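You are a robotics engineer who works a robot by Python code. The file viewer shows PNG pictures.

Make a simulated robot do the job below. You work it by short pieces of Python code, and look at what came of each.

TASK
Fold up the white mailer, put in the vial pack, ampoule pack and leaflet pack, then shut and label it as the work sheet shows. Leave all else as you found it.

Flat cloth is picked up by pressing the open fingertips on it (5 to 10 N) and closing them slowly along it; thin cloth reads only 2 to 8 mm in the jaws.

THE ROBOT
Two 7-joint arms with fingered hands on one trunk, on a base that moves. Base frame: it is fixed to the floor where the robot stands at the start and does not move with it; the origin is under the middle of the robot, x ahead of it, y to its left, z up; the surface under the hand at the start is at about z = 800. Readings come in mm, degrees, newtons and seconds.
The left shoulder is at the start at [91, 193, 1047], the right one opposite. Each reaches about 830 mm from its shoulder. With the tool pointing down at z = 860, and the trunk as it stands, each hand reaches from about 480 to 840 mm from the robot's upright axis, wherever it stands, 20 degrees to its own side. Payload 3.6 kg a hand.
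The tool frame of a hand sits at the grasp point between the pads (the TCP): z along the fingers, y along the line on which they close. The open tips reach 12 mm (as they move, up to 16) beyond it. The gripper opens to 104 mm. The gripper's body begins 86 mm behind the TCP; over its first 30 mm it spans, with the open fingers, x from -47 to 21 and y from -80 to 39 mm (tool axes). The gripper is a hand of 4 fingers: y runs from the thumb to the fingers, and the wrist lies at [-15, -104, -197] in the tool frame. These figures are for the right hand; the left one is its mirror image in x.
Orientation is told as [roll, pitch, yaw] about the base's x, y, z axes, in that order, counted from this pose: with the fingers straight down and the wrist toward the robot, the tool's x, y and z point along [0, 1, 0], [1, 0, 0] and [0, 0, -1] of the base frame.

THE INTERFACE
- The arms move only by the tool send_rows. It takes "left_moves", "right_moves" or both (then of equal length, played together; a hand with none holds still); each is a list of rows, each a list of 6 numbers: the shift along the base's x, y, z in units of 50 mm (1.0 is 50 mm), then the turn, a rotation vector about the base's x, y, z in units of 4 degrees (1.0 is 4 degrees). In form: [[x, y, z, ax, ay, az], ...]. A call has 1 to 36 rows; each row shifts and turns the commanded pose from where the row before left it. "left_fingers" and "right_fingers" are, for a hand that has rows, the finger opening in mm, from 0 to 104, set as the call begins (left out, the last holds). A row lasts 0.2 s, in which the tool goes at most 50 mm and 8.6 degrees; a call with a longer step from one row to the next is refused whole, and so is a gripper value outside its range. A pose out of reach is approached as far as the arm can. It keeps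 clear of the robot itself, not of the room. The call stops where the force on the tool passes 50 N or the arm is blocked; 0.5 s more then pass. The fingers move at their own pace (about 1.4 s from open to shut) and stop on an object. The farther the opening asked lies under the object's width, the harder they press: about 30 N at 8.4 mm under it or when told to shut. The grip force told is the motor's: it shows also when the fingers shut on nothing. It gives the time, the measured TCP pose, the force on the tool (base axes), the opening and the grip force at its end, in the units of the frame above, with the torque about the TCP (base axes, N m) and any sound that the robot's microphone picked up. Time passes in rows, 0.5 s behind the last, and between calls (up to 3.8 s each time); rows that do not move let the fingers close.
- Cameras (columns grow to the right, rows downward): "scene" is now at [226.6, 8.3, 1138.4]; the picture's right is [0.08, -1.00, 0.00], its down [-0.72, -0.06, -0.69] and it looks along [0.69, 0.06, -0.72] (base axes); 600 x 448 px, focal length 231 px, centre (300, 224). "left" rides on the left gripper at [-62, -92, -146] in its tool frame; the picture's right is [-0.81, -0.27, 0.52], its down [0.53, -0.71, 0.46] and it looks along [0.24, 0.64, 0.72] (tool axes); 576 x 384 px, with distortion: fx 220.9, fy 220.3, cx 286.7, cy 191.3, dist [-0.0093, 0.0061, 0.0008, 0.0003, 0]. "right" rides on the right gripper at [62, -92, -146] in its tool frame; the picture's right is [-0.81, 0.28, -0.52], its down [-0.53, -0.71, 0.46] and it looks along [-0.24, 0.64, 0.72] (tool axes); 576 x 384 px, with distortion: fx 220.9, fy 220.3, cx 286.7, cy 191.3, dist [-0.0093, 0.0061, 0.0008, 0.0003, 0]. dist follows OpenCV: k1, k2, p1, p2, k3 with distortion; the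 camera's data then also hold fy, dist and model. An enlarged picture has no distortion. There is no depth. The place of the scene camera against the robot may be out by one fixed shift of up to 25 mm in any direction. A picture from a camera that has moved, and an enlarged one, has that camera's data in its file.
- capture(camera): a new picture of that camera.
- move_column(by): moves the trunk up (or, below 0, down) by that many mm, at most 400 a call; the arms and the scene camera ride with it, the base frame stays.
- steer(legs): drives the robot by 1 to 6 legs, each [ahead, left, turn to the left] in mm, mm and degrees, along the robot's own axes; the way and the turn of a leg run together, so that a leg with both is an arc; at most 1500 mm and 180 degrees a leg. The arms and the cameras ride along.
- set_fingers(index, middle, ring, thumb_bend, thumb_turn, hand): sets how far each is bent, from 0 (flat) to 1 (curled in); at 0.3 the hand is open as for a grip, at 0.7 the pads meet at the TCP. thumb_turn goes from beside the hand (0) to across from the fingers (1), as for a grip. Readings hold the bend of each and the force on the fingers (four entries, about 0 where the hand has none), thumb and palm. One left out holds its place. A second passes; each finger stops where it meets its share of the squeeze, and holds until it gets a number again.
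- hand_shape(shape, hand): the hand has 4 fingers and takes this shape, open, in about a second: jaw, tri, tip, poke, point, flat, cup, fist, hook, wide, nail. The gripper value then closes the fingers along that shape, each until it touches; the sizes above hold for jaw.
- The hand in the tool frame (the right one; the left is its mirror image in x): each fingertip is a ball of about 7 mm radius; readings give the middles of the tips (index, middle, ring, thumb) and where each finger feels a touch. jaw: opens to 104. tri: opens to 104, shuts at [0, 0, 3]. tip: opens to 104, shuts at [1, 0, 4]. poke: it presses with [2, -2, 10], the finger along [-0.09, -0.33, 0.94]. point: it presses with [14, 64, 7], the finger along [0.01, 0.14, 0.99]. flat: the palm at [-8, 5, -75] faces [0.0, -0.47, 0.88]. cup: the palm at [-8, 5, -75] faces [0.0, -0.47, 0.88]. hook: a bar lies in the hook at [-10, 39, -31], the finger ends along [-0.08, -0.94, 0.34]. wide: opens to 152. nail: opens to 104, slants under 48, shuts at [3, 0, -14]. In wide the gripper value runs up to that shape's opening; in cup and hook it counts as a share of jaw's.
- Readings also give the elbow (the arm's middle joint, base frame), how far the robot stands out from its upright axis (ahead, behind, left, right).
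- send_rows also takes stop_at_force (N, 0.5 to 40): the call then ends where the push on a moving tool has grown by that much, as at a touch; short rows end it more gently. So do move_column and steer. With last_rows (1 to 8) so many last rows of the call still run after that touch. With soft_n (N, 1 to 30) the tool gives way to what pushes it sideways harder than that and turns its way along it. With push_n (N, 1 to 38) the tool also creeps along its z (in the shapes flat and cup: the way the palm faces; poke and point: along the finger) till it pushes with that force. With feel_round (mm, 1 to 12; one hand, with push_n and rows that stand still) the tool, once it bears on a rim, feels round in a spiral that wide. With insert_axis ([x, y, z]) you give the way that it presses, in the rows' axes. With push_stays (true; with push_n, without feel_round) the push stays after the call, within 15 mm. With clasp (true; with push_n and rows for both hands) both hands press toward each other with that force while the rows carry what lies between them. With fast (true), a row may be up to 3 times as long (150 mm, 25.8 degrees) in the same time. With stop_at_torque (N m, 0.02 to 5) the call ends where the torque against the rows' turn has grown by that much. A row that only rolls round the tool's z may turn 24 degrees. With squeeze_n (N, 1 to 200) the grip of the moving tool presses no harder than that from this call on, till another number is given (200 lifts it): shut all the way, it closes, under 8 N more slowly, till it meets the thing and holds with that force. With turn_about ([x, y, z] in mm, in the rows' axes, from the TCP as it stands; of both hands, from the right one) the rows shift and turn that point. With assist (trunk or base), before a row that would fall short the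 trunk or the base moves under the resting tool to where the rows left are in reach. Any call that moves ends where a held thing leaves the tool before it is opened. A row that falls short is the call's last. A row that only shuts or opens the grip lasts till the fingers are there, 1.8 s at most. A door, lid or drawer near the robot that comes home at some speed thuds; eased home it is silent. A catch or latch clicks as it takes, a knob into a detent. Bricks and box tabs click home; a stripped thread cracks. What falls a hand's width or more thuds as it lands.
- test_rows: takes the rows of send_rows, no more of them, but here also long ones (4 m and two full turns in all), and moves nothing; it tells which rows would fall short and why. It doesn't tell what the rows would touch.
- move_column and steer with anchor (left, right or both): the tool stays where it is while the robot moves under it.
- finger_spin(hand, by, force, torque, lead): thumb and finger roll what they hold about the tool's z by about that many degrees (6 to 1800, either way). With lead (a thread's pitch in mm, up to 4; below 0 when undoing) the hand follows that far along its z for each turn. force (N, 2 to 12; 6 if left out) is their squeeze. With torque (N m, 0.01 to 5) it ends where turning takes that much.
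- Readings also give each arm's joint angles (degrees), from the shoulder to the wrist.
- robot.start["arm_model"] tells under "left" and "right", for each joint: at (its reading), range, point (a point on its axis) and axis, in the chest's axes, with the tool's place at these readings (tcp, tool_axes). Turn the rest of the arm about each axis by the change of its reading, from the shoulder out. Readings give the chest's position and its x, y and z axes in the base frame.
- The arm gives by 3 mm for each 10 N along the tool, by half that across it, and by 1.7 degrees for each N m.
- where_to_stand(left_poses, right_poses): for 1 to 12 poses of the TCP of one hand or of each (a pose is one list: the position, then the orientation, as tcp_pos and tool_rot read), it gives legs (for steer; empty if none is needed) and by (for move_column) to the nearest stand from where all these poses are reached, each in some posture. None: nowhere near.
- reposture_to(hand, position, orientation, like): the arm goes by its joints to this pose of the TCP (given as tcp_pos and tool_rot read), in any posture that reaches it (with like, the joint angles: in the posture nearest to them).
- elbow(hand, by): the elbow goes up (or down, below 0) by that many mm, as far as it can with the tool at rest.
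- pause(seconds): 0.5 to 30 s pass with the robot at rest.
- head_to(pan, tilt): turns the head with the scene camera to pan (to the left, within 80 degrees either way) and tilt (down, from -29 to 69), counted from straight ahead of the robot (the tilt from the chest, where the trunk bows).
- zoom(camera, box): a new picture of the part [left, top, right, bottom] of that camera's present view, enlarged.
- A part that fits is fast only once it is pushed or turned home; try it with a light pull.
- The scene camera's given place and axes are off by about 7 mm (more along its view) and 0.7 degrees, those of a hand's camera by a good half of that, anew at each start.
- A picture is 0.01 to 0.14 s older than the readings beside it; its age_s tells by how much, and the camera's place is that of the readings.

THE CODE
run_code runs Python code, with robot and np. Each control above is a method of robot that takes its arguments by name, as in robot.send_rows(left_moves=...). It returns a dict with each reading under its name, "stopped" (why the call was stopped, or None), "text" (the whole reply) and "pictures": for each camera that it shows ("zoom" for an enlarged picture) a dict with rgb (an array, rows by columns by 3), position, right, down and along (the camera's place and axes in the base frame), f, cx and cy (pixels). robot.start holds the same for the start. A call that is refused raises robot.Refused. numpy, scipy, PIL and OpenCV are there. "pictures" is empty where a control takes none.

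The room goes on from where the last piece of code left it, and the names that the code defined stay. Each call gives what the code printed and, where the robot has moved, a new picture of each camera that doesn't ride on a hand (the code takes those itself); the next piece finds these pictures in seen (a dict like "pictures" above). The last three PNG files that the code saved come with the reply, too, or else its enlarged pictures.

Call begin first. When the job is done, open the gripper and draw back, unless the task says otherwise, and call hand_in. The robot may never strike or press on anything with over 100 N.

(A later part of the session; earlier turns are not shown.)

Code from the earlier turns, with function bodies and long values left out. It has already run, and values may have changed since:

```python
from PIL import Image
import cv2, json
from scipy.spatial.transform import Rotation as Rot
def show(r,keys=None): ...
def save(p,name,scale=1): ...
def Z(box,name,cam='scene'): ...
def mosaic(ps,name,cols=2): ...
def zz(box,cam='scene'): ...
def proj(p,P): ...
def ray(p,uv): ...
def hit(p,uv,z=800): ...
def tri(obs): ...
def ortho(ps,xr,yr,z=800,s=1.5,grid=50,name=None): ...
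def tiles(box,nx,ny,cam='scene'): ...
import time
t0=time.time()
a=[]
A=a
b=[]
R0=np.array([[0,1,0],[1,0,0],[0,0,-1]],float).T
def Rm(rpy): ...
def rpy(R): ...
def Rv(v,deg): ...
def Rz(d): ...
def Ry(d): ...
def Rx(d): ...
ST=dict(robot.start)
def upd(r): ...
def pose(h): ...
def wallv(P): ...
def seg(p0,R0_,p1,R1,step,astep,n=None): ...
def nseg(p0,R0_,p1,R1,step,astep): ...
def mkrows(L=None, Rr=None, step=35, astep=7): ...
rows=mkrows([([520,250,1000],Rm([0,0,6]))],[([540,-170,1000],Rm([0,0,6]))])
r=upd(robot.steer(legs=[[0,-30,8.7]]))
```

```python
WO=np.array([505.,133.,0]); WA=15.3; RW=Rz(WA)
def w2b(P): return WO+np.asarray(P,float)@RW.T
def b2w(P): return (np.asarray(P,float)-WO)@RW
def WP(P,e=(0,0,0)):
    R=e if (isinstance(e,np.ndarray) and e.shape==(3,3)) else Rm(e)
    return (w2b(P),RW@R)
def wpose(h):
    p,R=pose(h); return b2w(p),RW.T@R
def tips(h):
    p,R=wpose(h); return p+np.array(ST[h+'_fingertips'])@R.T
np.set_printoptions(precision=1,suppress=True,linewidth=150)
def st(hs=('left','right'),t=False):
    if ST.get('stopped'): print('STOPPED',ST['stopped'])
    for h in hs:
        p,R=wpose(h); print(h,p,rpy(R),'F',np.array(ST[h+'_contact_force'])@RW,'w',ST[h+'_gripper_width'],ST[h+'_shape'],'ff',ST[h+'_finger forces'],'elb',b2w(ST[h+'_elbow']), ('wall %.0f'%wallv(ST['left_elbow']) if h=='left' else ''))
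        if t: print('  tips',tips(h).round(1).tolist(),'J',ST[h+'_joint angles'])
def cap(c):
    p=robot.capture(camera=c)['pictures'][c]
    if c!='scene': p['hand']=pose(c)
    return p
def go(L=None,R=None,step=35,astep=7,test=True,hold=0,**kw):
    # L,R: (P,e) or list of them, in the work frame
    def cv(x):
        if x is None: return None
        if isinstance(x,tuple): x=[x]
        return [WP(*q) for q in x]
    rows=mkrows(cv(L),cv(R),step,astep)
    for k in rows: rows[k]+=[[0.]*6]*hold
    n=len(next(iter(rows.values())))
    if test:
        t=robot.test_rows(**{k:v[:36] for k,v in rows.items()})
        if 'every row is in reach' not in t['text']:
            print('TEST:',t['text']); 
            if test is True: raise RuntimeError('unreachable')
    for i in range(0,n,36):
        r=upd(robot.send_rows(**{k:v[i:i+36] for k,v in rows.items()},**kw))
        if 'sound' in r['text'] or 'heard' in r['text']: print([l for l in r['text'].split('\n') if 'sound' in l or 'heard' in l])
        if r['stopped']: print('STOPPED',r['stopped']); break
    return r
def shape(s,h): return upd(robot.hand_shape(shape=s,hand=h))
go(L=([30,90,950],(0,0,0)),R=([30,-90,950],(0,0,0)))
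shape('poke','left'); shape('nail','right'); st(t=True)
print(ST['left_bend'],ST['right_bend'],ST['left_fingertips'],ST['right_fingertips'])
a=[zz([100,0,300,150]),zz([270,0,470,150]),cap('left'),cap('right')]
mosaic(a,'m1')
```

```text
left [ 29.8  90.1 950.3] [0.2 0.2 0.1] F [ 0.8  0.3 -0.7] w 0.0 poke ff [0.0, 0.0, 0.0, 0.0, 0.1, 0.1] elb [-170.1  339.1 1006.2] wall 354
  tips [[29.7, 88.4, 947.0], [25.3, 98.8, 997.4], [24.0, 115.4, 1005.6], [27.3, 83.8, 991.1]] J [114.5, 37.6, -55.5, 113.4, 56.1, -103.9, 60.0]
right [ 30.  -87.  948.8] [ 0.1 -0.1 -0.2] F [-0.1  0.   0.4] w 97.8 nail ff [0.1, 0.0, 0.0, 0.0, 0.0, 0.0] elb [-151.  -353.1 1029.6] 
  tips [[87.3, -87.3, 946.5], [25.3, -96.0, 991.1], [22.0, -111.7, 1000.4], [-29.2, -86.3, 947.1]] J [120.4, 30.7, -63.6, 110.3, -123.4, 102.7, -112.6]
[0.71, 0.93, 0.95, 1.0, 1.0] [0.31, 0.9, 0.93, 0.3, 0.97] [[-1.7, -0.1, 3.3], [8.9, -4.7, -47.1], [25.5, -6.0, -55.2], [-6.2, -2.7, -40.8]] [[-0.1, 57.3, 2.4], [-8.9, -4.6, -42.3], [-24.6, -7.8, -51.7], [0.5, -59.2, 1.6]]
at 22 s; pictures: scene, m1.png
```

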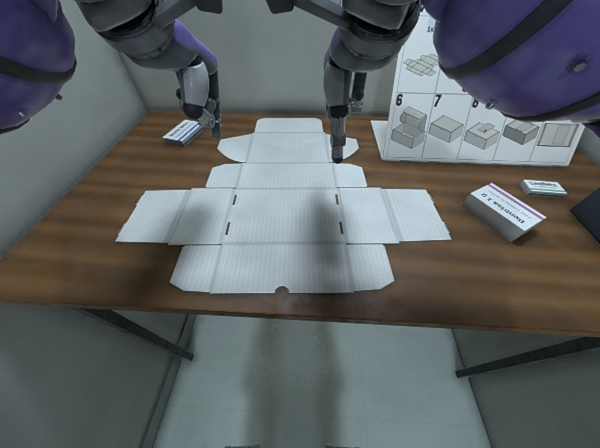

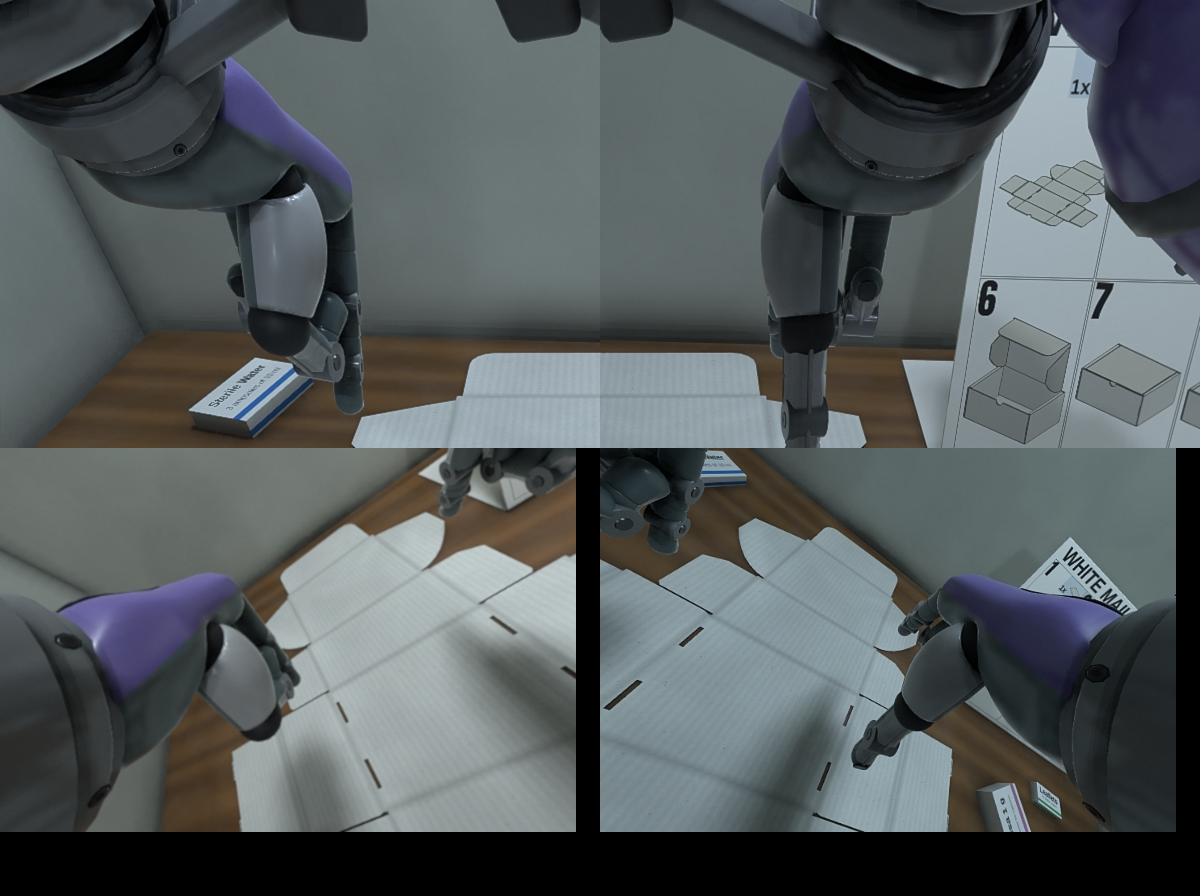

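```python
CAL=[]
def calshot():
    for c in('left','right'):
        p=cap(c); p['cam']=c; CAL.append(p)
calshot()
for L_,R_ in [(([0,110,900],(0,0,0)),([0,-110,900],(0,0,0))),
              (([-20,130,900],(0,15,-20)),([-20,-130,900],(0,15,20))),
              (([120,140,930],(0,10,-30)),([120,-140,930],(0,10,30))),
              (([-30,130,960],(0,0,-35)),([-30,-130,960],(0,0,35))),
              (([60,150,900],(-10,10,-60)),([60,-150,900],(10,10,60)))]:
    try:
        go(L=L_,R=R_); st(); calshot()
    except RuntimeError as e: print('skip')
mosaic(CAL[2:],'m1',cols=3)
```

```text
left [  0.7 109.6 899.9] [-0.2 -0.2 -0. ] F [-0.2  0.1 -0.6] w 0.0 poke ff [0.0, 0.0, 0.1, 0.0, 0.0, 0.0] elb [-203.   371.6  983.3] wall 384
right [   0.1 -109.8  900.1] [ 0.2 -0.2 -0.3] F [0.  0.4 0.7] w 97.8 nail ff [0.0, 0.0, 0.0, 0.1, 0.0, 0.1] elb [-175.3 -389.1  997.9] 
left [-21.6 130.3 900.6] [ -0.3  14.9 -20.2] F [-0.5 -0.7  0.3] w 0.0 poke ff [0.0, 0.0, 0.0, 0.0, 0.0, 0.0] elb [-208.   380.1  991.4] wall 393
right [ -19.5 -132.9  900.8] [-0.2 15.4 20.8] F [ 0.3 -0.2 -0.8] w 97.8 nail ff [0.0, 0.0, 0.0, 0.1, 0.0, 0.1] elb [-180.2 -400.7 1005.5] 
left [122.1 138.8 930. ] [  0.5  10.4 -29.8] F [ 0.5 -0.9 -0.5] w 0.0 poke ff [0.0, 0.0, 0.1, 0.0, 0.0, 0.0] elb [-157.1  315.8 1021.6] wall 331
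right [ 118.9 -139.9  929.2] [ 0.  10.2 29.5] F [ 0.2 -0.1 -0.3] w 97.8 nail ff [0.0, 0.0, 0.0, 0.0, 0.0, 0.1] elb [-147.4 -343.6 1034.3] 
left [-32.3 129.9 959.8] [ -0.2  -0.6 -35. ] F [0.  0.4 0.6] w 0.0 poke ff [0.1, 0.0, 0.1, 0.0, 0.0, 0.1] elb [-240.5  410.8 1001.6] wall 421
right [ -29.4 -129.8  959.6] [-0.1 -0.4 35. ] F [-0.5 -0.4  0.4] w 97.8 nail ff [0.0, 0.0, 0.1, 0.0, 0.1, 0.1] elb [-208.5 -433.3 1018.3] 
TEST: right hand would fall short: row 3, 4, 5 (row 3: joint 7 at its end (1 is at the shoulder); short by 7.0 mm and 2.0 degrees; another posture of the arm reaches the last pose; with assist the robot looks for a place from which the rows are in reach)
left fingertips at the last pose, as now bent (base frame): [[522.0, 293.0, 897.0], [539.0, 304.0, 944.0], [550.0, 318.0, 950.0], [528.0, 293.0, 941.0]]
right fingertips at the last pose, as now bent (base frame): [[616.0, 60.0, 888.0], [620.0, 5.0, 945.0], [636.0, -2.0, 951.0], [587.0, -52.0, 909.0]]
skip
at 30 s; pictures: scene, m1.png
```

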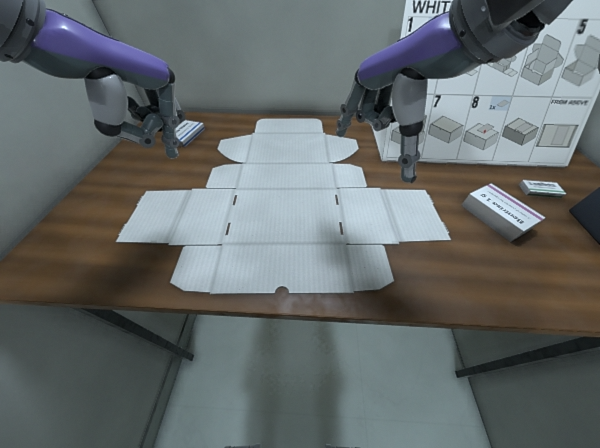

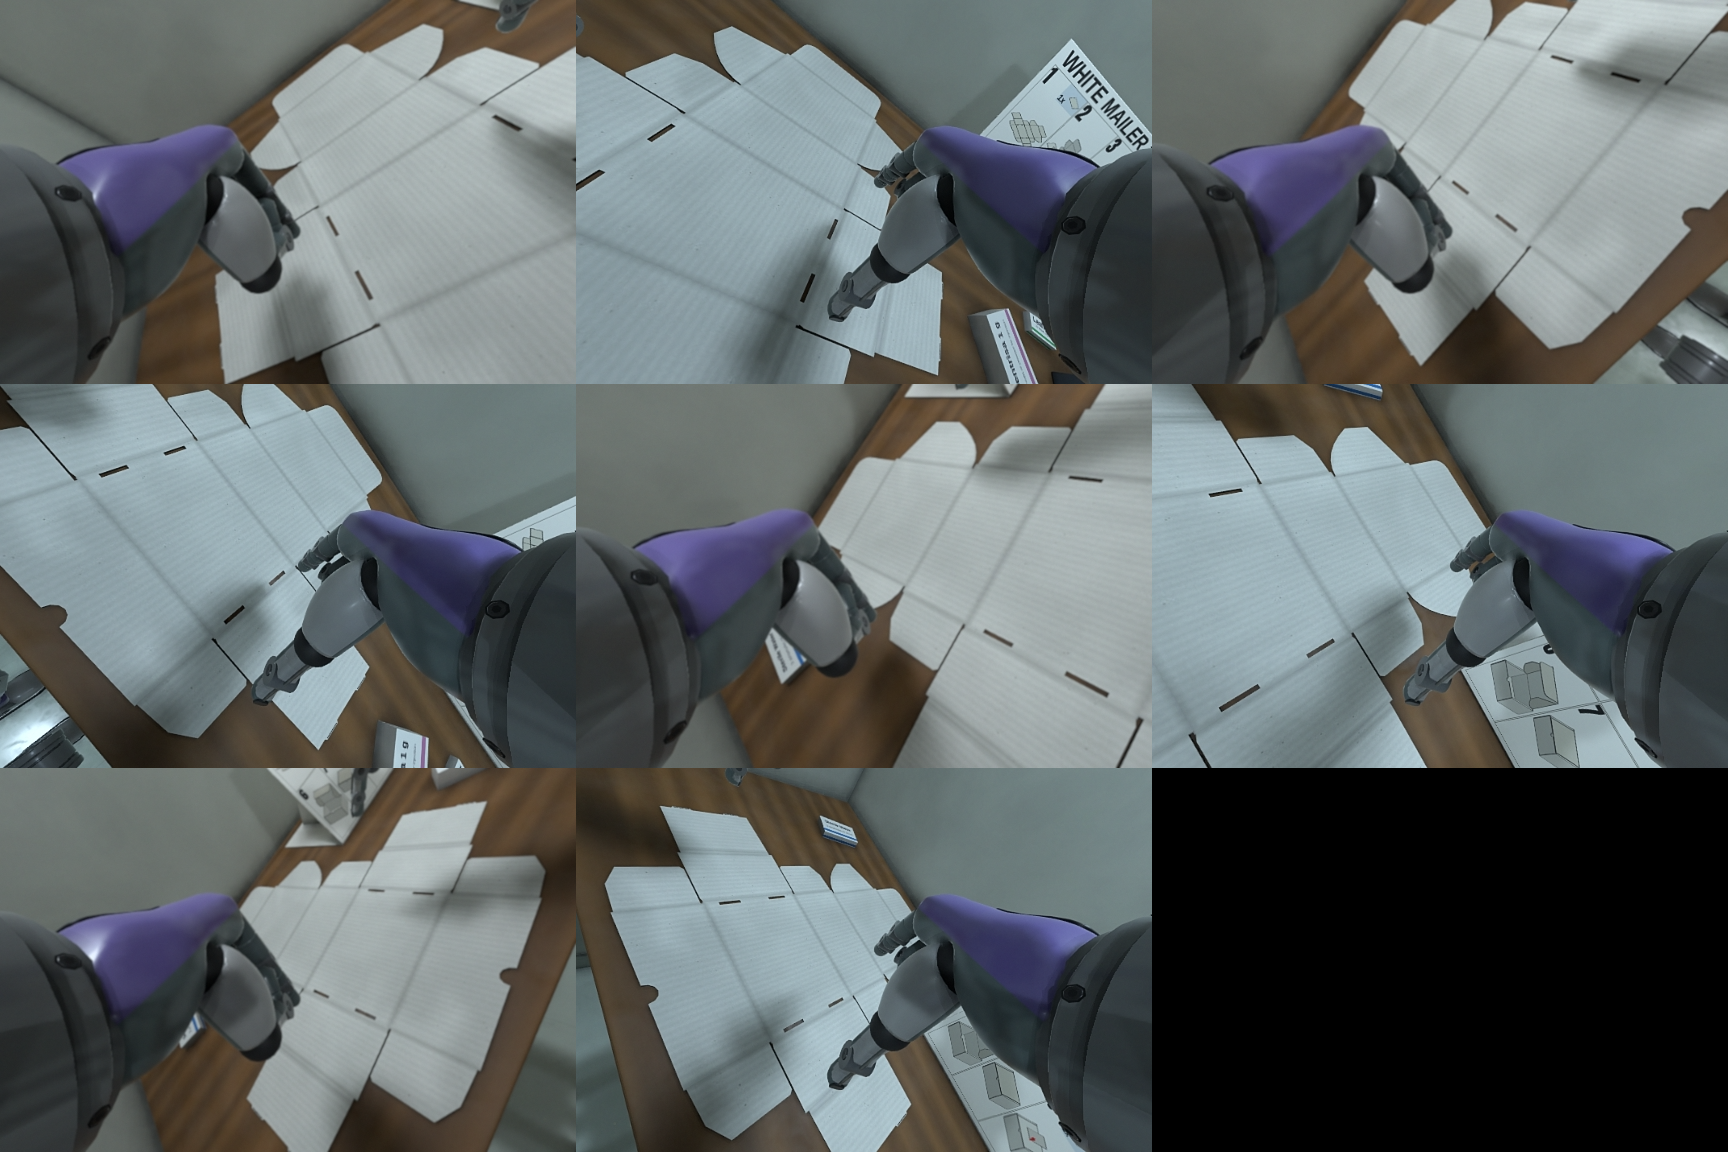

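```python
def warp(p,ur,vr,z,s):
    us=ur[1]-(np.arange(int((ur[1]-ur[0])*s))+.5)/s; vs=vr[1]-(np.arange(int((vr[1]-vr[0])*s))+.5)/s
    U,V=np.meshgrid(us,vs,indexing='ij'); P=w2b(np.stack([U.ravel(),V.ravel(),np.full(U.size,z)],-1))
    uv=proj(p,P).reshape(U.shape+(2,)).astype(np.float32)
    im=cv2.remap(p['rgb'],uv[...,0]-0.5,uv[...,1]-0.5,cv2.INTER_CUBIC)
    h,w=p['rgb'].shape[:2]
    return im,(uv[...,0]>1)&(uv[...,0]<w-1)&(uv[...,1]>1)&(uv[...,1]<h-1)
def wortho(ps,ur,vr,z=803,s=2,grid=50,name=None):
    out=None
    for p in ps:
        im,m=warp(p,ur,vr,z,s)
        if out is None: out=np.zeros_like(im)
        out[m]=im[m]
    if grid:
        for x in range(int(np.ceil(ur[0]/grid))*grid,int(ur[1]),grid):
            r_=int(round((ur[1]-x)*s)); cv2.putText(out,str(x),(2,r_+4),0,0.4,(255,255,0),1)
            for y in range(int(np.ceil(vr[0]/grid))*grid,int(vr[1]),grid):
                c=int(round((vr[1]-y)*s)); cv2.drawMarker(out,(c,r_),(255,0,0),cv2.MARKER_CROSS,5,1)
        for y in range(int(np.ceil(vr[0]/grid))*grid,int(vr[1]),grid):
            c=int(round((vr[1]-y)*s)); cv2.putText(out,str(y),(c-12,12),0,0.4,(255,255,0),1)
    if name: Image.fromarray(out).save(name+'.png')
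    return out
sc1=cap('scene'); T1=tiles([110,110,460,300],4,2)
wortho([sc1]+T1,(-200,400),(-320,320),s=2,name='o1');
```

```text
at 33 s; pictures: o1.png
```

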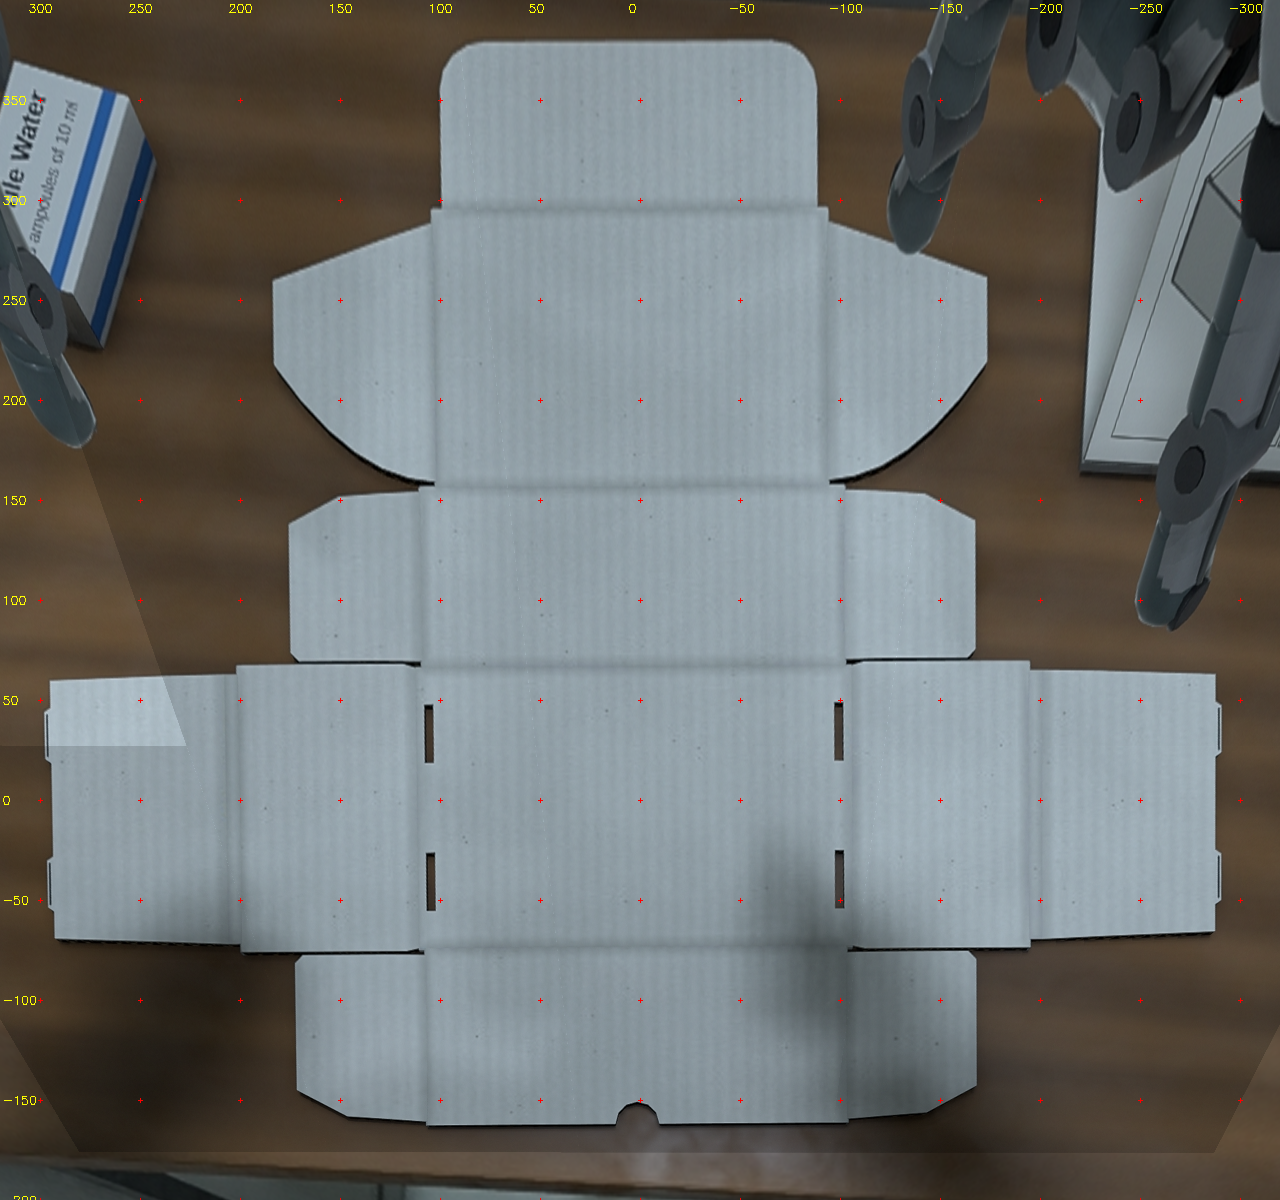

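```python
from scipy.optimize import least_squares
s_=2
ref=wortho([sc1]+T1,(-200,400),(-320,320),s=2,grid=0)
pix=[(429,733),(431,881),(839,731),(840,879),(637,1112),(297,1090),(347,1116),(976,1085),(927,1112),(289,523),(340,496),(975,520),(925,493),(273,281),(273,363),(987,277),(987,361),(432,209),(828,208),(236,666),(1030,661),(50,681),(1215,674),(55,938),(1215,932),(241,951),(1030,946),(420,950),(850,948),(419,663),(847,661),(428,487),(836,484)]
FE=np.array([[400-y/2,320-x/2,803] for x,y in pix])
def gray(im): return cv2.GaussianBlur(cv2.cvtColor(im,cv2.COLOR_RGB2GRAY).astype(np.float32),(0,0),1.5)
refg=gray(ref)
def match(p,rad=14):
    im,m=warp(p,(-200,400),(-320,320),803,2); g=gray(im); out={}
    for k,(x,y) in enumerate(pix):
        h=40 if k<5 else 26; R_=rad*2
        if min(x,y)-h-R_<0 or x+h+R_>=g.shape[1] or y+h+R_>=g.shape[0]: continue
        if not m[y-h-R_//2:y+h+R_//2,x-h-R_//2:x+h+R_//2].all(): continue
        c=cv2.matchTemplate(g[y-h-R_:y+h+R_,x-h-R_:x+h+R_],refg[y-h:y+h,x-h:x+h],cv2.TM_CCOEFF_NORMED)
        _,mx,_,loc=cv2.minMaxLoc(c)
        if mx<0.9 or min(loc)==0 or max(loc)==c.shape[0]-1: continue
        i,j=loc
        dx=(c[j,i-1]-c[j,i+1])/(2*(c[j,i-1]-2*c[j,i]+c[j,i+1])); dy=(c[j-1,i]-c[j+1,i])/(2*(c[j-1,i]-2*c[j,i]+c[j+1,i]))
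        X=x+i+dx-R_; Y=y+j+dy-R_
        out[k]=proj(p,w2b([400-Y/2,320-X/2,803]))[0]
    return out
OBS=[]
for p in CAL:
    mm=match(p); print(p['cam'],len(mm),end='; '); OBS+=[(p,p['cam'],k,uv) for k,uv in mm.items()]
for k in range(len(FE)): OBS.append((sc1,'scene',k,proj(sc1,w2b(FE[k]))[0]))
def corr(p,c):
    q=dict(p); M=np.stack([p['right'],p['down'],p['along']],1); U,_,Vt=np.linalg.svd(M); M=U@Vt
    q['position']=p['position']+M@c[:3]; M=M@Rot.from_rotvec(np.radians(c[3:6])).as_matrix()
    q['right'],q['down'],q['along']=M.T; return q
cams=['left','right','scene']
def res(x):
    C={c:x[6*i:6*i+6] for i,c in enumerate(cams)}; z=x[18]; P=x[19:].reshape(-1,2); out=[];cache={}
    for p,c,k,uv in OBS:
        if id(p) not in cache: cache[id(p)]=proj(corr(p,C[c]),w2b(np.c_[P,np.full(len(P),z)]))
        out+=list((cache[id(p)][k]-uv)/(0.3 if c=='scene' else 0.7))
    for c in cams: out+=list(C[c]/np.array([4,4,4,.4,.4,.4] if c!='scene' else [10,10,10,.7,.7,.7]))
    return np.array(out)
x0=np.r_[np.zeros(18),803,FE[:,:2].ravel()]
sol=least_squares(res,x0,loss='soft_l1')
CC={c:sol.x[6*i:6*i+6] for i,c in enumerate(cams)}
np.set_printoptions(precision=2); print(CC,sol.x[18],np.median(np.abs(sol.fun))); np.set_printoptions(precision=1)
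FP=sol.x[19:].reshape(-1,2); print(FP.round(1).tolist())
```

```text
left 5; right 17; left 11; right 15; left 0; right 10; left 0; right 14; left 0; right 21; {'left': array([3.13, 1.85, 6.86, 0.09, 0.12, 0.1 ]), 'right': array([-4.35,  4.32,  2.13, -0.42,  0.14, -0.31]), 'scene': array([14.09, -6.52,  8.03, -0.54, -0.1 , -0.27])} 801.3735382898465 0.2502587921886804
[[36.2, 90.9], [-36.3, 89.9], [38.7, -111.9], [-34.2, -112.8], [-149.9, -12.6], [-139.9, 156.3], [-152.6, 131.5], [-135.5, -181.2], [-149.0, -156.9], [138.2, 159.8], [151.3, 135.0], [141.9, -178.4], [154.9, -153.9], [255.4, 167.7], [215.7, 167.6], [260.4, -182.8], [218.6, -182.5], [291.2, 89.7], [293.2, -104.8], [68.1, 186.5], [73.1, -206.0], [60.4, 277.9], [67.5, -298.0], [-65.6, 276.0], [-59.2, -299.4], [-71.4, 183.9], [-66.6, -207.5], [-70.3, 95.3], [-68.1, -118.0], [70.5, 95.9], [72.8, -115.7], [156.4, 91.5], [159.1, -109.1]]
at 33 s; pictures: none, as the robot has not moved
```

```python
go(L=([0,50,850],(0,0,-15)),R=([0,-200,950],(0,0,0)))
go(L=([0,50,825],(0,0,-15)))
r=go(L=([0,50,800],(0,0,-15)),step=2,stop_at_force=3); st(['left'],t=True)
r=upd(robot.pause(seconds=1)); st(['left'],t=True); print(r['text'])
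```

```text
STOPPED stopped in row 9 (left hand): the force on the tool changed by as much as was asked; the commanded pose now lies on the row's line, as far along as the tool got
STOPPED stopped in row 9 (left hand): the force on the tool changed by as much as was asked; the commanded pose now lies on the row's line, as far along as the tool got
left [  1.1  49.6 814.5] [  0.   0. -15.] F [-0.5  0.9  1.6] w 0.0 poke ff [1.6, 0.0, 0.0, 0.0, 0.0, 0.0] elb [-203.3  349.3  929.9] wall 362
  tips [[0.6, 47.9, 811.2], [-1.1, 59.4, 861.6], [1.9, 75.7, 869.7], [-3.1, 44.3, 855.3]] J [96.1, 40.0, -61.7, 121.2, 43.7, -86.9, 54.0]
left [  1.1  49.2 814.2] [  0.   0. -15.] F [ 0.6 -0.3 -0.1] w 0.0 poke ff [0.2, 0.0, 0.1, 0.1, 0.1, 0.1] elb [-203.3  349.3  929.9] wall 362
  tips [[0.6, 47.6, 810.9], [-1.1, 59.1, 861.3], [1.9, 75.4, 869.4], [-3.1, 44.0, 855.0]] J [96.1, 40.0, -61.7, 121.2, 43.7, -86.9, 54.0]
clock: 40.8
left_tcp_pos: [493.1, 180.8, 814.2]
left_tool_rot: [0.0, 0.0, 0.3]
left_contact_force: [0.7, -0.1, -0.1]
left_mean force: [0.06, 0.05, 1.31]
left_torque: [0.02, 0.01, 0.02]
left_gripper_width: 0.0
left_grip_force: 0.0
left_shape: poke
left_bend: [0.71, 0.93, 0.95, 1.0, 1.0]
left_finger forces: [0.2, 0.0, 0.1, 0.1, 0.1, 0.1]
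left_fingertips: [[-1.7, -0.1, 3.3], [8.9, -4.7, -47.1], [25.5, -6.0, -55.2], [-6.2, -2.7, -40.8]]
left_joint angles: [96.1, 40.0, -61.7, 121.2, 43.7, -86.9, 54.0]
left_elbow: [216.7, 416.3, 929.9]
right_tcp_pos: [558.3, -59.0, 950.4]
right_tool_rot: [0.2, 0.3, 15.5]
right_contact_force: [0.3, 0.1, 0.7]
right_mean force: [0.09, 0.0, 0.25]
right_torque: [-0.01, -0.01, 0.02]
right_gripper_width: 97.8
right_grip_force: 0.0
right_shape: nail
right_bend: [0.31, 0.93, 0.95, 0.3, 0.97]
right_finger forces: [0.0, 0.0, 0.0, 0.1, 0.0, 0.0]
right_fingertips: [[-0.1, 57.3, 2.4], [-8.5, -2.7, -47.1], [-24.3, -7.1, -55.0], [-0.1, -59.7, 1.7]]
right_joint angles: [115.7, 51.8, -56.6, 121.1, -115.9, 98.1, -121.0]
right_elbow: [409.8, -359.0, 1023.0]
trunk travel left (down, up): [-272.0, 265.0]
robot x, y, heading: [7.0, -28.5, 15.0]
stands out: [592.0, 289.0, 446.0, 496.0]
chest position: [78.9, -10.0, 1055.1]
chest axes: [[0.784, 0.2133, -0.583], [-0.2625, 0.9649, 0.0], [0.5626, 0.1531, 0.8125]]
head pan, tilt: [0.1, 50.1]
stops so far: 1
at 41 s; pictures: scene
```

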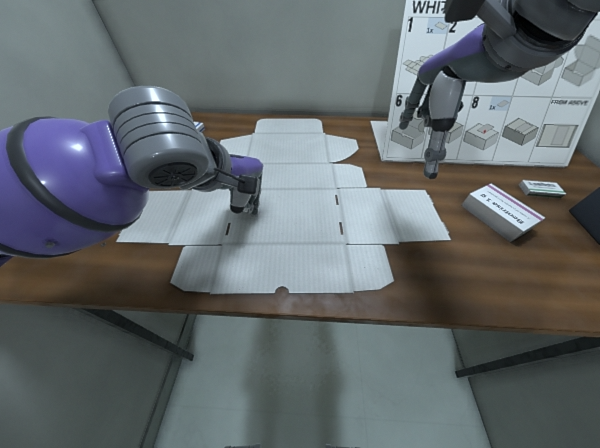

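```python
def cp(p,cam): return corr(p,CC[cam])
def rebuild():
    global ref,refg,pix
    ref=wortho([cp(q,'scene') for q in [sc1]+T1],(-200,400),(-320,320),z=803,s=2,grid=0); refg=gray(ref)
FEs=[proj(sc1,w2b(f))[0] for f in FE]
rebuild()
FE2=np.array([b2w(hit(cp(sc1,'scene'),uv,803)) for uv in FEs])
pix=[(int(round((320-f[1])*2)),int(round((400-f[0])*2))) for f in FE2]
FE2=np.array([[400-y/2,320-x/2,803] for x,y in pix])
OBS=[]
for p in CAL:
    mm=match(cp(p,p['cam']),rad=16); print(p['cam'],len(mm),end='; '); OBS+=[(p,p['cam'],k,uv) for k,uv in mm.items()]
for k in range(len(FE2)): OBS.append((sc1,'scene',k,proj(cp(sc1,'scene'),w2b(FE2[k]))[0]))
x0=np.r_[sol.x[:19],FE2[:,:2].ravel()]
sol=least_squares(lambda x:np.r_[res(x),(x[18]-803)/0.7],x0,loss='soft_l1')
CC={c:sol.x[6*i:6*i+6] for i,c in enumerate(cams)}
np.set_printoptions(precision=2); print(CC,sol.x[18],np.median(np.abs(sol.fun))); np.set_printoptions(precision=1)
FP=sol.x[19:].reshape(-1,2); print(FP.round(1).tolist())
c=FP[:4].mean(0); d=(FP[19]+FP[25]+FP[21]+FP[23])-(FP[20]+FP[26]+FP[22]+FP[24]); print(c,np.degrees(np.arctan2(-d[0],d[1])))
```

```text
left 15; right 15; left 18; right 14; left 12; right 9; left 14; right 13; left 19; right 22; {'left': array([ 0.96,  3.68,  1.6 , -0.22, -0.07,  0.1 ]), 'right': array([-5.29,  5.77, -0.63, -0.08,  0.03, -0.38]), 'scene': array([15.46, -4.09,  4.23, -0.42, -0.43, -0.43])} 802.1837035238639 0.3473923511140242
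[[33.3, 93.1], [-39.4, 91.1], [36.6, -110.7], [-36.9, -112.1], [-153.4, -12.0], [-143.8, 157.7], [-156.9, 132.4], [-138.4, -181.0], [-151.5, -156.9], [135.9, 162.9], [149.6, 138.2], [141.0, -176.5], [153.9, -152.2], [254.4, 171.5], [214.1, 171.2], [259.5, -180.8], [218.1, -181.3], [290.6, 93.4], [292.8, -102.5], [64.8, 189.3], [71.8, -205.1], [57.1, 282.0], [66.3, -296.6], [-69.5, 278.7], [-61.2, -298.7], [-75.4, 186.0], [-69.2, -206.9], [-73.7, 96.6], [-70.9, -117.1], [67.9, 98.0], [71.1, -113.8], [154.4, 94.3], [157.6, -107.2]]
[-1.6 -9.7] 0.9030129963779187
at 41 s; pictures: none, as the robot has not moved
```

```python
WO=w2b([-1.6,-9.7,0]); WA=16.2; RW=Rz(WA)
def cap(c):
    p=robot.capture(camera=c)['pictures'][c]; return cp(p,c)
def zz(box,cam='scene'):
    q=robot.zoom(camera=cam,box=[int(b) for b in box])['pictures']['zoom']
    return cp(q,cam)
def tilesc(*a,**k): return tiles(*a,**k)
q=robot.zoom(camera='scene',box=[100,100,200,175])['pictures']['zoom']; print({k:v for k,v in q.items() if k!='rgb'})
go(L=[([0,60,870],(0,0,-15)),([60,150,930],(0,0,-15))])
go(R=([-20,-150,1020],(0,-20,0)))
st(t=True)
p,R=WP([-20,-150,1020],(0,-20,0))
j=list(ST['right_joint angles']); j[4]+=180; j[5]*=-1; j[6]+=180
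try:
    r=upd(robot.reposture_to(hand='right',position=list(p),orientation=list(rpy(R)),like=j))
except Exception as e: print(e)
st(t=True)
```

```text
{'position': array([ 220.5,   29.2, 1128.2]), 'right': array([ 0.3, -1. ,  0. ]), 'down': array([-0.7, -0.2, -0.6]), 'along': array([ 0.6,  0.2, -0.8]), 'f': 1377.8, 'cx': 1196.0, 'cy': 740.7, 'age_s': 0.023}
left [ 58.4 150.4 931.3] [  0.   -0.1 -15.1] F [-0.1 -0.2 -1.3] w 0.0 poke ff [0.0, 0.0, 0.0, 0.1, 0.0, 0.1] elb [-198.6  390.3  993.3] wall 390
  tips [[57.8, 148.8, 928.0], [56.1, 160.2, 978.4], [59.1, 176.6, 986.5], [54.1, 145.1, 972.1]] J [108.1, 46.5, -50.5, 108.3, 62.0, -89.6, 36.4]
right [ -21.2 -150.5 1019.2] [  0.1 -20.1   0.2] F [ 0.7 -0.4 -0.6] w 97.8 nail ff [0.0, 0.0, 0.1, 0.1, 0.1, 0.1] elb [-214.1 -425.1 1042.8] 
  tips [[33.4, -150.4, 1036.6], [-39.9, -159.1, 1062.5], [-46.7, -175.0, 1068.4], [-76.7, -150.8, 997.1]] J [121.5, 49.0, -55.0, 136.0, -127.1, 102.2, -110.4]
left [ 58.7 150.9 930.3] [  0.   -0.1 -15.1] F [-0.1 -0.6  0. ] w 0.0 poke ff [0.0, 0.1, 0.1, 0.1, 0.0, 0.0] elb [-198.   387.4  988.9] wall 387
  tips [[58.2, 149.3, 927.0], [56.4, 160.7, 977.4], [59.5, 177.1, 985.5], [54.4, 145.6, 971.1]] J [108.1, 46.5, -50.5, 108.4, 62.0, -89.7, 36.4]
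right [ -19.6 -149.2 1019.3] [  0.1 -20.1   0.2] F [-0.5 -0.3  0. ] w 97.8 nail ff [0.1, 0.0, 0.0, 0.1, 0.0, 0.1] elb [-210.3 -418.5 1031.9] 
  tips [[35.0, -149.1, 1036.7], [-38.3, -157.8, 1062.6], [-45.1, -173.7, 1068.5], [-75.1, -149.5, 997.2]] J [118.9, 47.7, -51.9, 135.7, 51.8, -103.9, 68.0]
at 51 s; pictures: scene, 088_zoom.png
```

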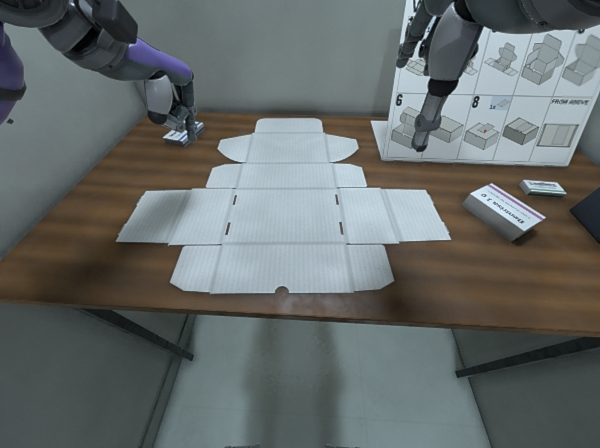

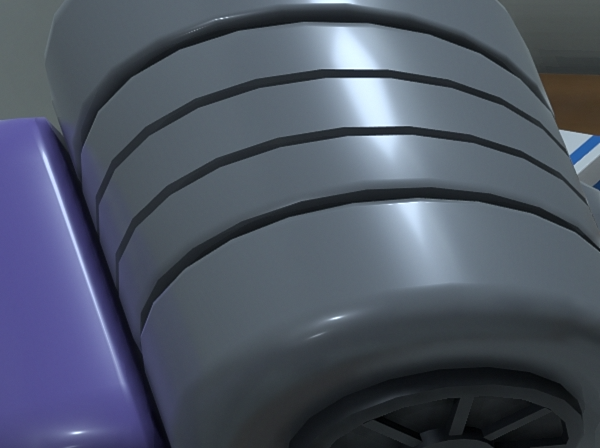

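```python
def fingers(h,w,n=1,**kw):
    return upd(robot.send_rows(**{h+'_moves':[[0]*6]*n,h+'_fingers':w},**kw))
def zoomat(P,half,cam='scene',p=None):
    if p is None: p=cap(cam)
    uv=proj(p,w2b(P))[0]; h,w=p['rgb'].shape[:2]; hy=half*h/w
    x0=min(max(uv[0]-half,0),w-2*half); y0=min(max(uv[1]-hy,0),h-2*hy)
    return zz([x0,y0,x0+2*half,y0+2*hy],cam)
go(R=([-20,-30,930],(0,0,80)))
a=[]
for w in (70,44,20,0):
    fingers('right',w,3); print(w,ST['right_gripper_width'],ST['right_fingertips'],ST['right_bend'])
    a.append(zoomat([-20,-30,965],85))
mosaic(a,'m1'); st(t=True)
```

```text
70 70.9 [[-0.1, 41.9, 2.5], [-8.6, -3.8, -46.7], [-24.9, -8.3, -54.6], [0.3, -42.4, 3.0]] [0.44, 0.93, 0.95, 0.44, 1.0]
44 43.3 [[0.6, 29.4, -13.5], [-8.6, -3.8, -46.7], [-25.1, -6.9, -55.5], [0.8, -29.4, -15.9]] [0.63, 0.93, 0.95, 0.4, 1.0]
20 19.8 [[2.9, 16.7, -13.9], [-8.6, -3.8, -46.7], [-25.1, -6.9, -55.5], [1.7, -17.9, -15.0]] [0.72, 0.93, 0.95, 0.5, 1.0]
0 0.1 [[5.5, 3.1, -14.1], [-9.2, -3.7, -50.4], [-24.4, -6.4, -59.2], [1.0, -6.3, -16.0]] [0.77, 0.95, 0.97, 0.99, 1.0]
left [ 58.7 150.8 930.2] [  0.   -0.1 -15.1] F [ 0.5 -0.8 -0.3] w 0.0 poke ff [0.0, 0.0, 0.1, 0.1, 0.0, 0.0] elb [-198.2  390.2  990.8] wall 390
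  tips [[58.2, 149.2, 926.9], [56.4, 160.6, 977.3], [59.4, 177.0, 985.4], [54.4, 145.5, 971.0]] J [107.8, 46.5, -50.6, 108.4, 61.9, -89.5, 36.4]
right [-20.3 -29.7 931.3] [-0.  -0.1 79.7] F [-0.3  0.4  0.2] w 0.1 nail ff [0.0, 0.0, 0.0, 0.0, 0.0, 0.0] elb [-165.3 -348.6  995.6] 
  tips [[-25.2, -25.7, 945.4], [-11.9, -35.1, 981.7], [2.5, -40.5, 990.5], [-22.4, -35.8, 947.3]] J [111.8, 32.1, -55.6, 101.8, 92.9, -82.6, -14.5]
at 62 s; pictures: scene, m1.png
```

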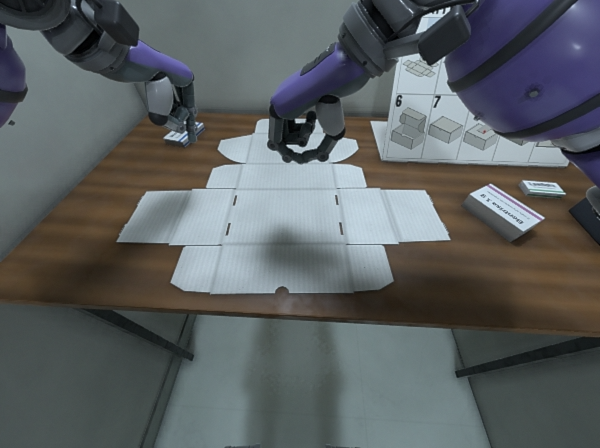

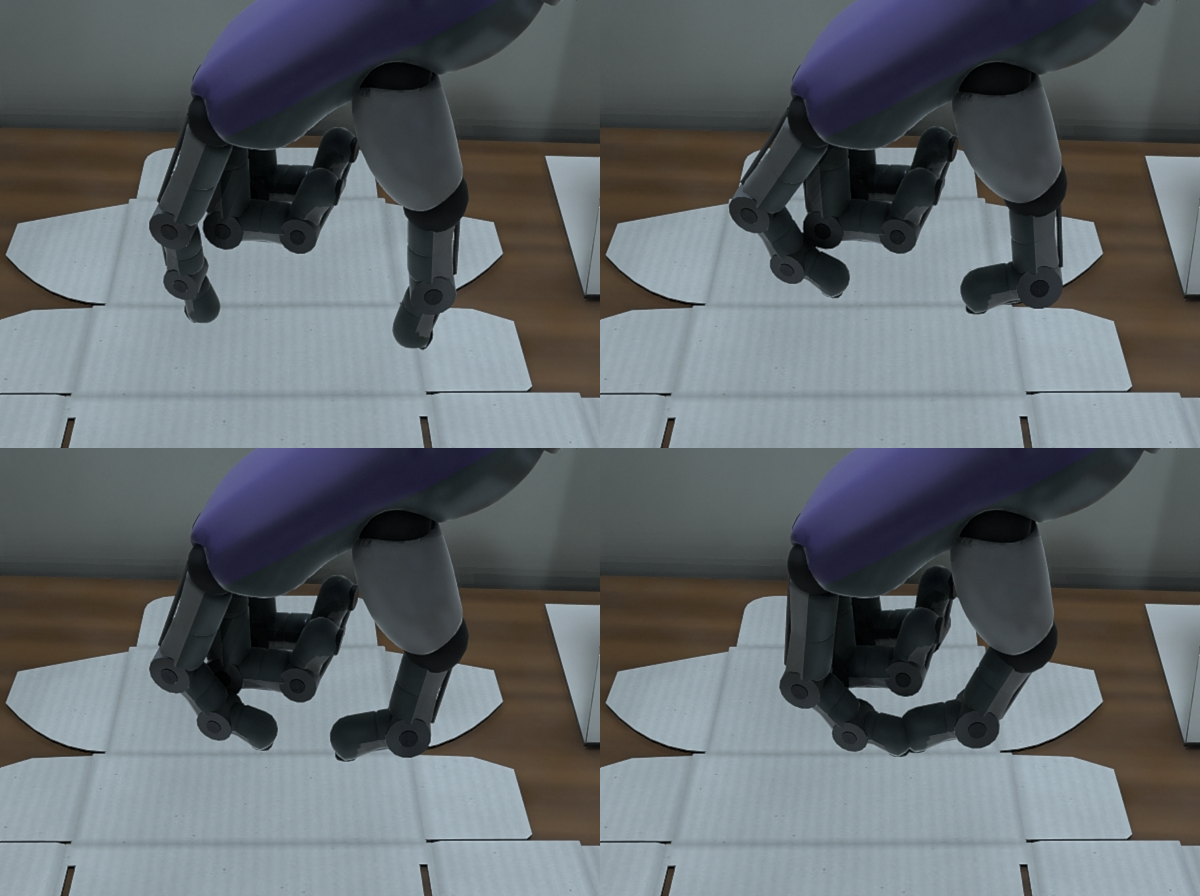

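```python
fingers('right',40,3); T=tips('right'); print(ST['right_fingertips'])
go(R=([-20,-30,960],(-10,-25,85)),test='warn')
T=tips('right')
a=[zoomat(T[0],30),zoomat(T[3],30),zoomat(T[0],45,'right'),zoomat(T[3],45,'right')]
mosaic(a,'m1'); st(t=True)
for P,e in [([-135,-40,800],(0,0,0)),([-135,-40,800],(0,0,30)),([-135,-40,800],(0,-10,45))]:
    p,R=WP(P,e); print(robot.where_to_stand(right_poses=[list(p)+list(rpy(R))])['text'])
```

```text
[[1.0, 27.4, -13.0], [-8.8, -3.7, -48.1], [-24.9, -7.1, -54.4], [0.9, -28.1, -15.1]]
left [ 58.7 151.  930.4] [ -0.1  -0.1 -15.1] F [0.2 0.  0.3] w 0.0 poke ff [0.0, 0.0, 0.1, 0.0, 0.0, 0.1] elb [-197.   388.8  986.8] wall 389
  tips [[58.2, 149.4, 927.1], [56.5, 160.9, 977.5], [59.5, 177.3, 985.5], [54.5, 145.8, 971.2]] J [108.0, 46.5, -50.5, 108.4, 62.0, -89.6, 36.4]
right [-20.8 -31.6 959.7] [-10.3 -24.8  85.2] F [-0.3  0.4  0.7] w 40.7 nail ff [0.1, 0.1, 0.0, 0.0, 0.1, 0.1] elb [-209.2 -402.8  952.5] 
  tips [[-22.4, -11.8, 982.6], [-22.7, -55.4, 1002.5], [-8.6, -63.5, 1009.4], [-27.0, -62.8, 961.3]] J [97.9, 42.4, -43.3, 112.5, 97.7, -61.6, -28.0]
legs: []
by: 0.0
legs: []
by: 0.0
legs: []
by: 100.0
at 65 s; pictures: scene, m1.png
```

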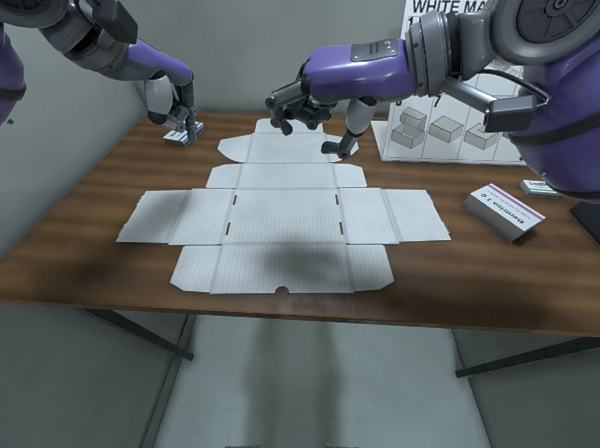

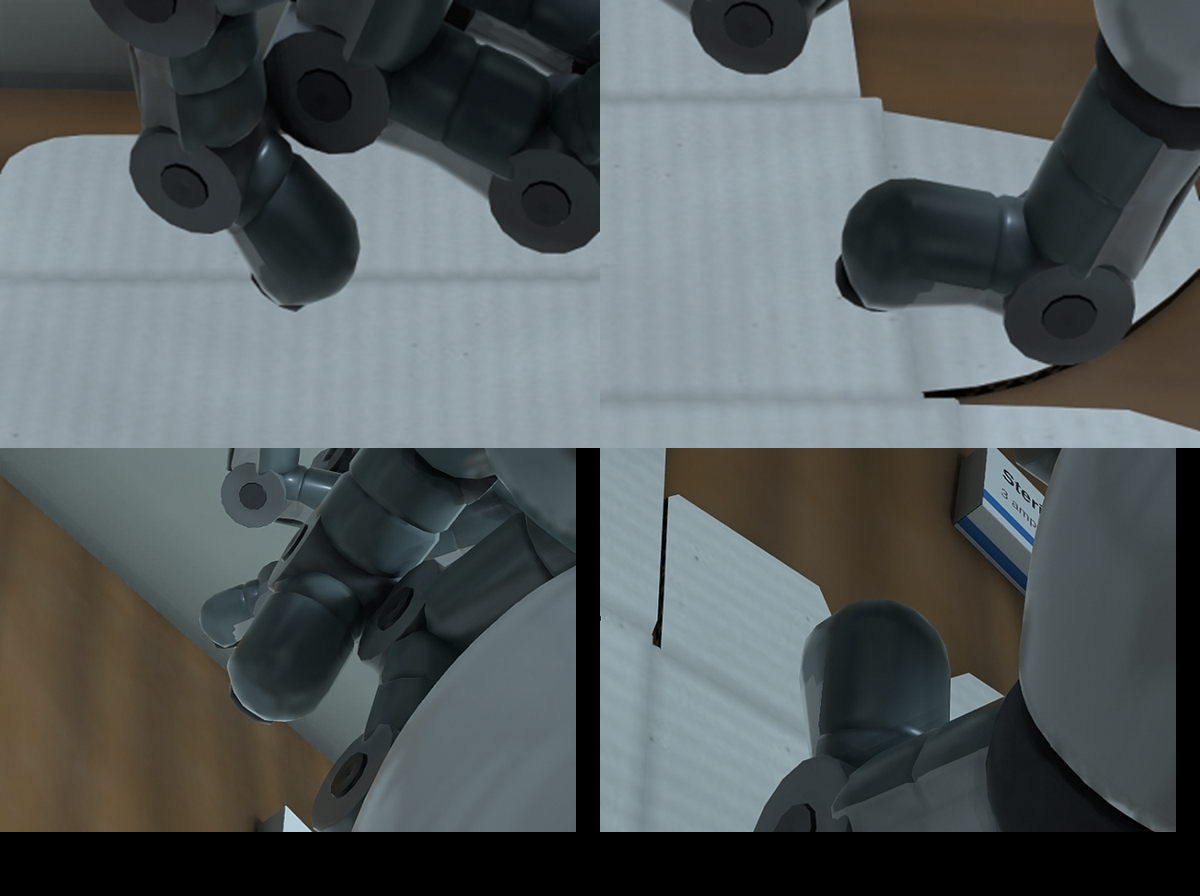

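```python
go(R=([-60,-120,930],(0,0,10)),L=([0,130,900],(0,0,-30)))
r=upd(robot.move_column(by=100)); st(t=True); print(r['chest position'],r['chest axes'])
upd(robot.head_to(pan=0,tilt=55))
go(L=([-30,75,850],(0,0,-45)),R=([-140,-60,860],(0,0,0))); st(t=True)
```

```text
left [  0.3 130.5 998.6] [  0.1   0.5 -29.9] F [ 0.  -0.2 -0.4] w 0.0 poke ff [0.0, 0.0, 0.1, 0.1, 0.1, 0.0] elb [-225.7  388.9 1038.5] wall 387
  tips [[-0.7, 129.1, 995.3], [1.0, 140.3, 1045.8], [8.2, 155.2, 1053.9], [-4.9, 126.2, 1039.4]] J [89.3, 44.4, -37.7, 116.1, 63.6, -92.1, 24.0]
right [ -59.2 -120.2 1029.1] [ 0.1  0.1 10.1] F [0.  0.  0.3] w 40.7 nail ff [0.0, 0.0, 0.0, 0.0, 0.0, 0.0] elb [-205.5 -380.2 1052.9] 
  tips [[-32.4, -114.4, 1042.1], [-61.2, -129.6, 1077.2], [-61.7, -146.0, 1083.5], [-87.0, -124.2, 1044.3]] J [96.4, 37.3, -42.2, 129.7, 57.2, -110.9, 56.0]
[62.5, -12.6, 1148.5] [[0.8325, 0.2265, -0.5056], [-0.2625, 0.9649, 0.0], [0.4879, 0.1327, 0.8628]]
left [-30.3  72.7 849. ] [ -0.3  -0.1 -44.9] F [0.6 0.4 0.6] w 0.0 poke ff [0.0, 0.0, 0.1, 0.1, 0.1, 0.1] elb [-270.2  375.4  965.4] wall 370
  tips [[-31.6, 71.6, 845.7], [-27.3, 82.6, 896.0], [-16.4, 95.3, 904.1], [-36.5, 70.4, 889.8]] J [71.0, 42.3, -46.3, 116.9, 53.5, -72.7, 11.8]
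right [-140.5  -60.2  860. ] [-0.4 -0.2 -0.2] F [0.2 0.6 0.7] w 40.7 nail ff [0.0, 0.1, 0.1, 0.0, 0.0, 0.1] elb [-221.7 -353.6  987.8] 
  tips [[-113.1, -59.2, 873.1], [-144.4, -68.7, 908.1], [-147.9, -84.7, 914.5], [-168.6, -59.1, 875.0]] J [87.0, 33.9, -79.4, 141.4, 26.7, -108.9, 88.9]
at 72 s; pictures: scene
```

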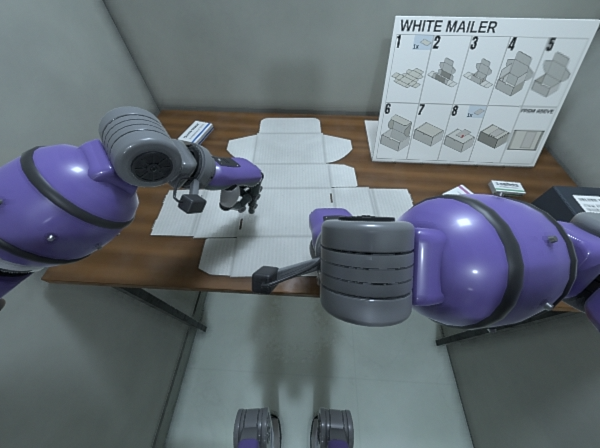

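```python
def setf(h,**k): return upd(robot.set_fingers(hand=h,**k))
def press(h,n,rows=3,**kw):
    return upd(robot.send_rows(**{h+'_moves':[[0]*6]*rows},push_n=n,**kw))
def tool_for(h,i,P,e):
    R=e if isinstance(e,np.ndarray) and e.shape==(3,3) else Rm(e)
    return (np.array(P,float)-R@np.array(ST[h+'_fingertips'][i]),R)
go(L=([-30,75,818],(0,0,-45)))
press('left',8,6,push_stays=True); st(['left'],t=True)
setf('right',index=0.9); print(ST['right_fingertips'])
go(R=tool_for('right',3,[-172,-60,820],(0,0,0)))
go(R=tool_for('right',3,[-172,-60,800],(0,0,0)),step=1.5,stop_at_force=2.5); st(t=True)
T=tips('right')
mosaic([cap('left'),cap('right'),zoomat(T[3],60,'left'),zoomat(T[3],60,'right')],'m1')
```

```text
left [-31.5  77.3 813.2] [  0.2  -0.7 -45.1] F [ 1.2 -0.6  9. ] w 0.0 poke ff [9.6, 0.0, 0.1, 0.0, 0.1, 0.0] elb [-279.3  379.4  955.5] wall 373
  tips [[-32.7, 76.2, 809.9], [-29.0, 87.2, 860.3], [-18.3, 99.9, 868.4], [-38.2, 75.1, 853.9]] J [66.7, 43.0, -47.4, 115.0, 50.2, -67.1, 9.4]
[[5.5, -4.3, -29.1], [-8.8, -3.7, -48.1], [-24.9, -7.1, -54.4], [0.9, -28.1, -15.1]]
STOPPED stopped in row 11 (right hand): the force on the tool changed by as much as was asked; the commanded pose now lies on the row's line, as far along as the tool got
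STOPPED stopped in row 11 (right hand): the force on the tool changed by as much as was asked; the commanded pose now lies on the row's line, as far along as the tool got
left [-31.7  79.  810.6] [  0.3  -0.3 -45. ] F [1.4 0.1 5.2] w 0.0 poke ff [6.3, 0.0, 0.0, 0.1, 0.0, 0.1] elb [-281.4  379.8  956.5] wall 373
  tips [[-41.4, 82.0, 811.7], [-29.1, 88.6, 857.7], [-18.4, 101.2, 865.9], [-38.3, 76.5, 851.4]] J [66.4, 43.1, -47.5, 114.7, 50.2, -67.0, 9.2]
right [-145.2  -61.   792.9] [0.1 0.1 0.1] F [ 0.1  0.1 -0.1] w 11.5 fingers ff [0.0, 0.0, 0.0, 0.0, 0.5, 0.0] elb [-246.3 -367.3  967.6] 
  tips [[-161.4, -55.6, 831.8], [-148.8, -69.9, 841.0], [-152.2, -86.0, 847.3], [-173.3, -60.2, 808.1]] J [80.4, 36.2, -86.7, 136.0, 15.3, -99.3, 89.3]
at 79 s; pictures: scene, m1.png
```

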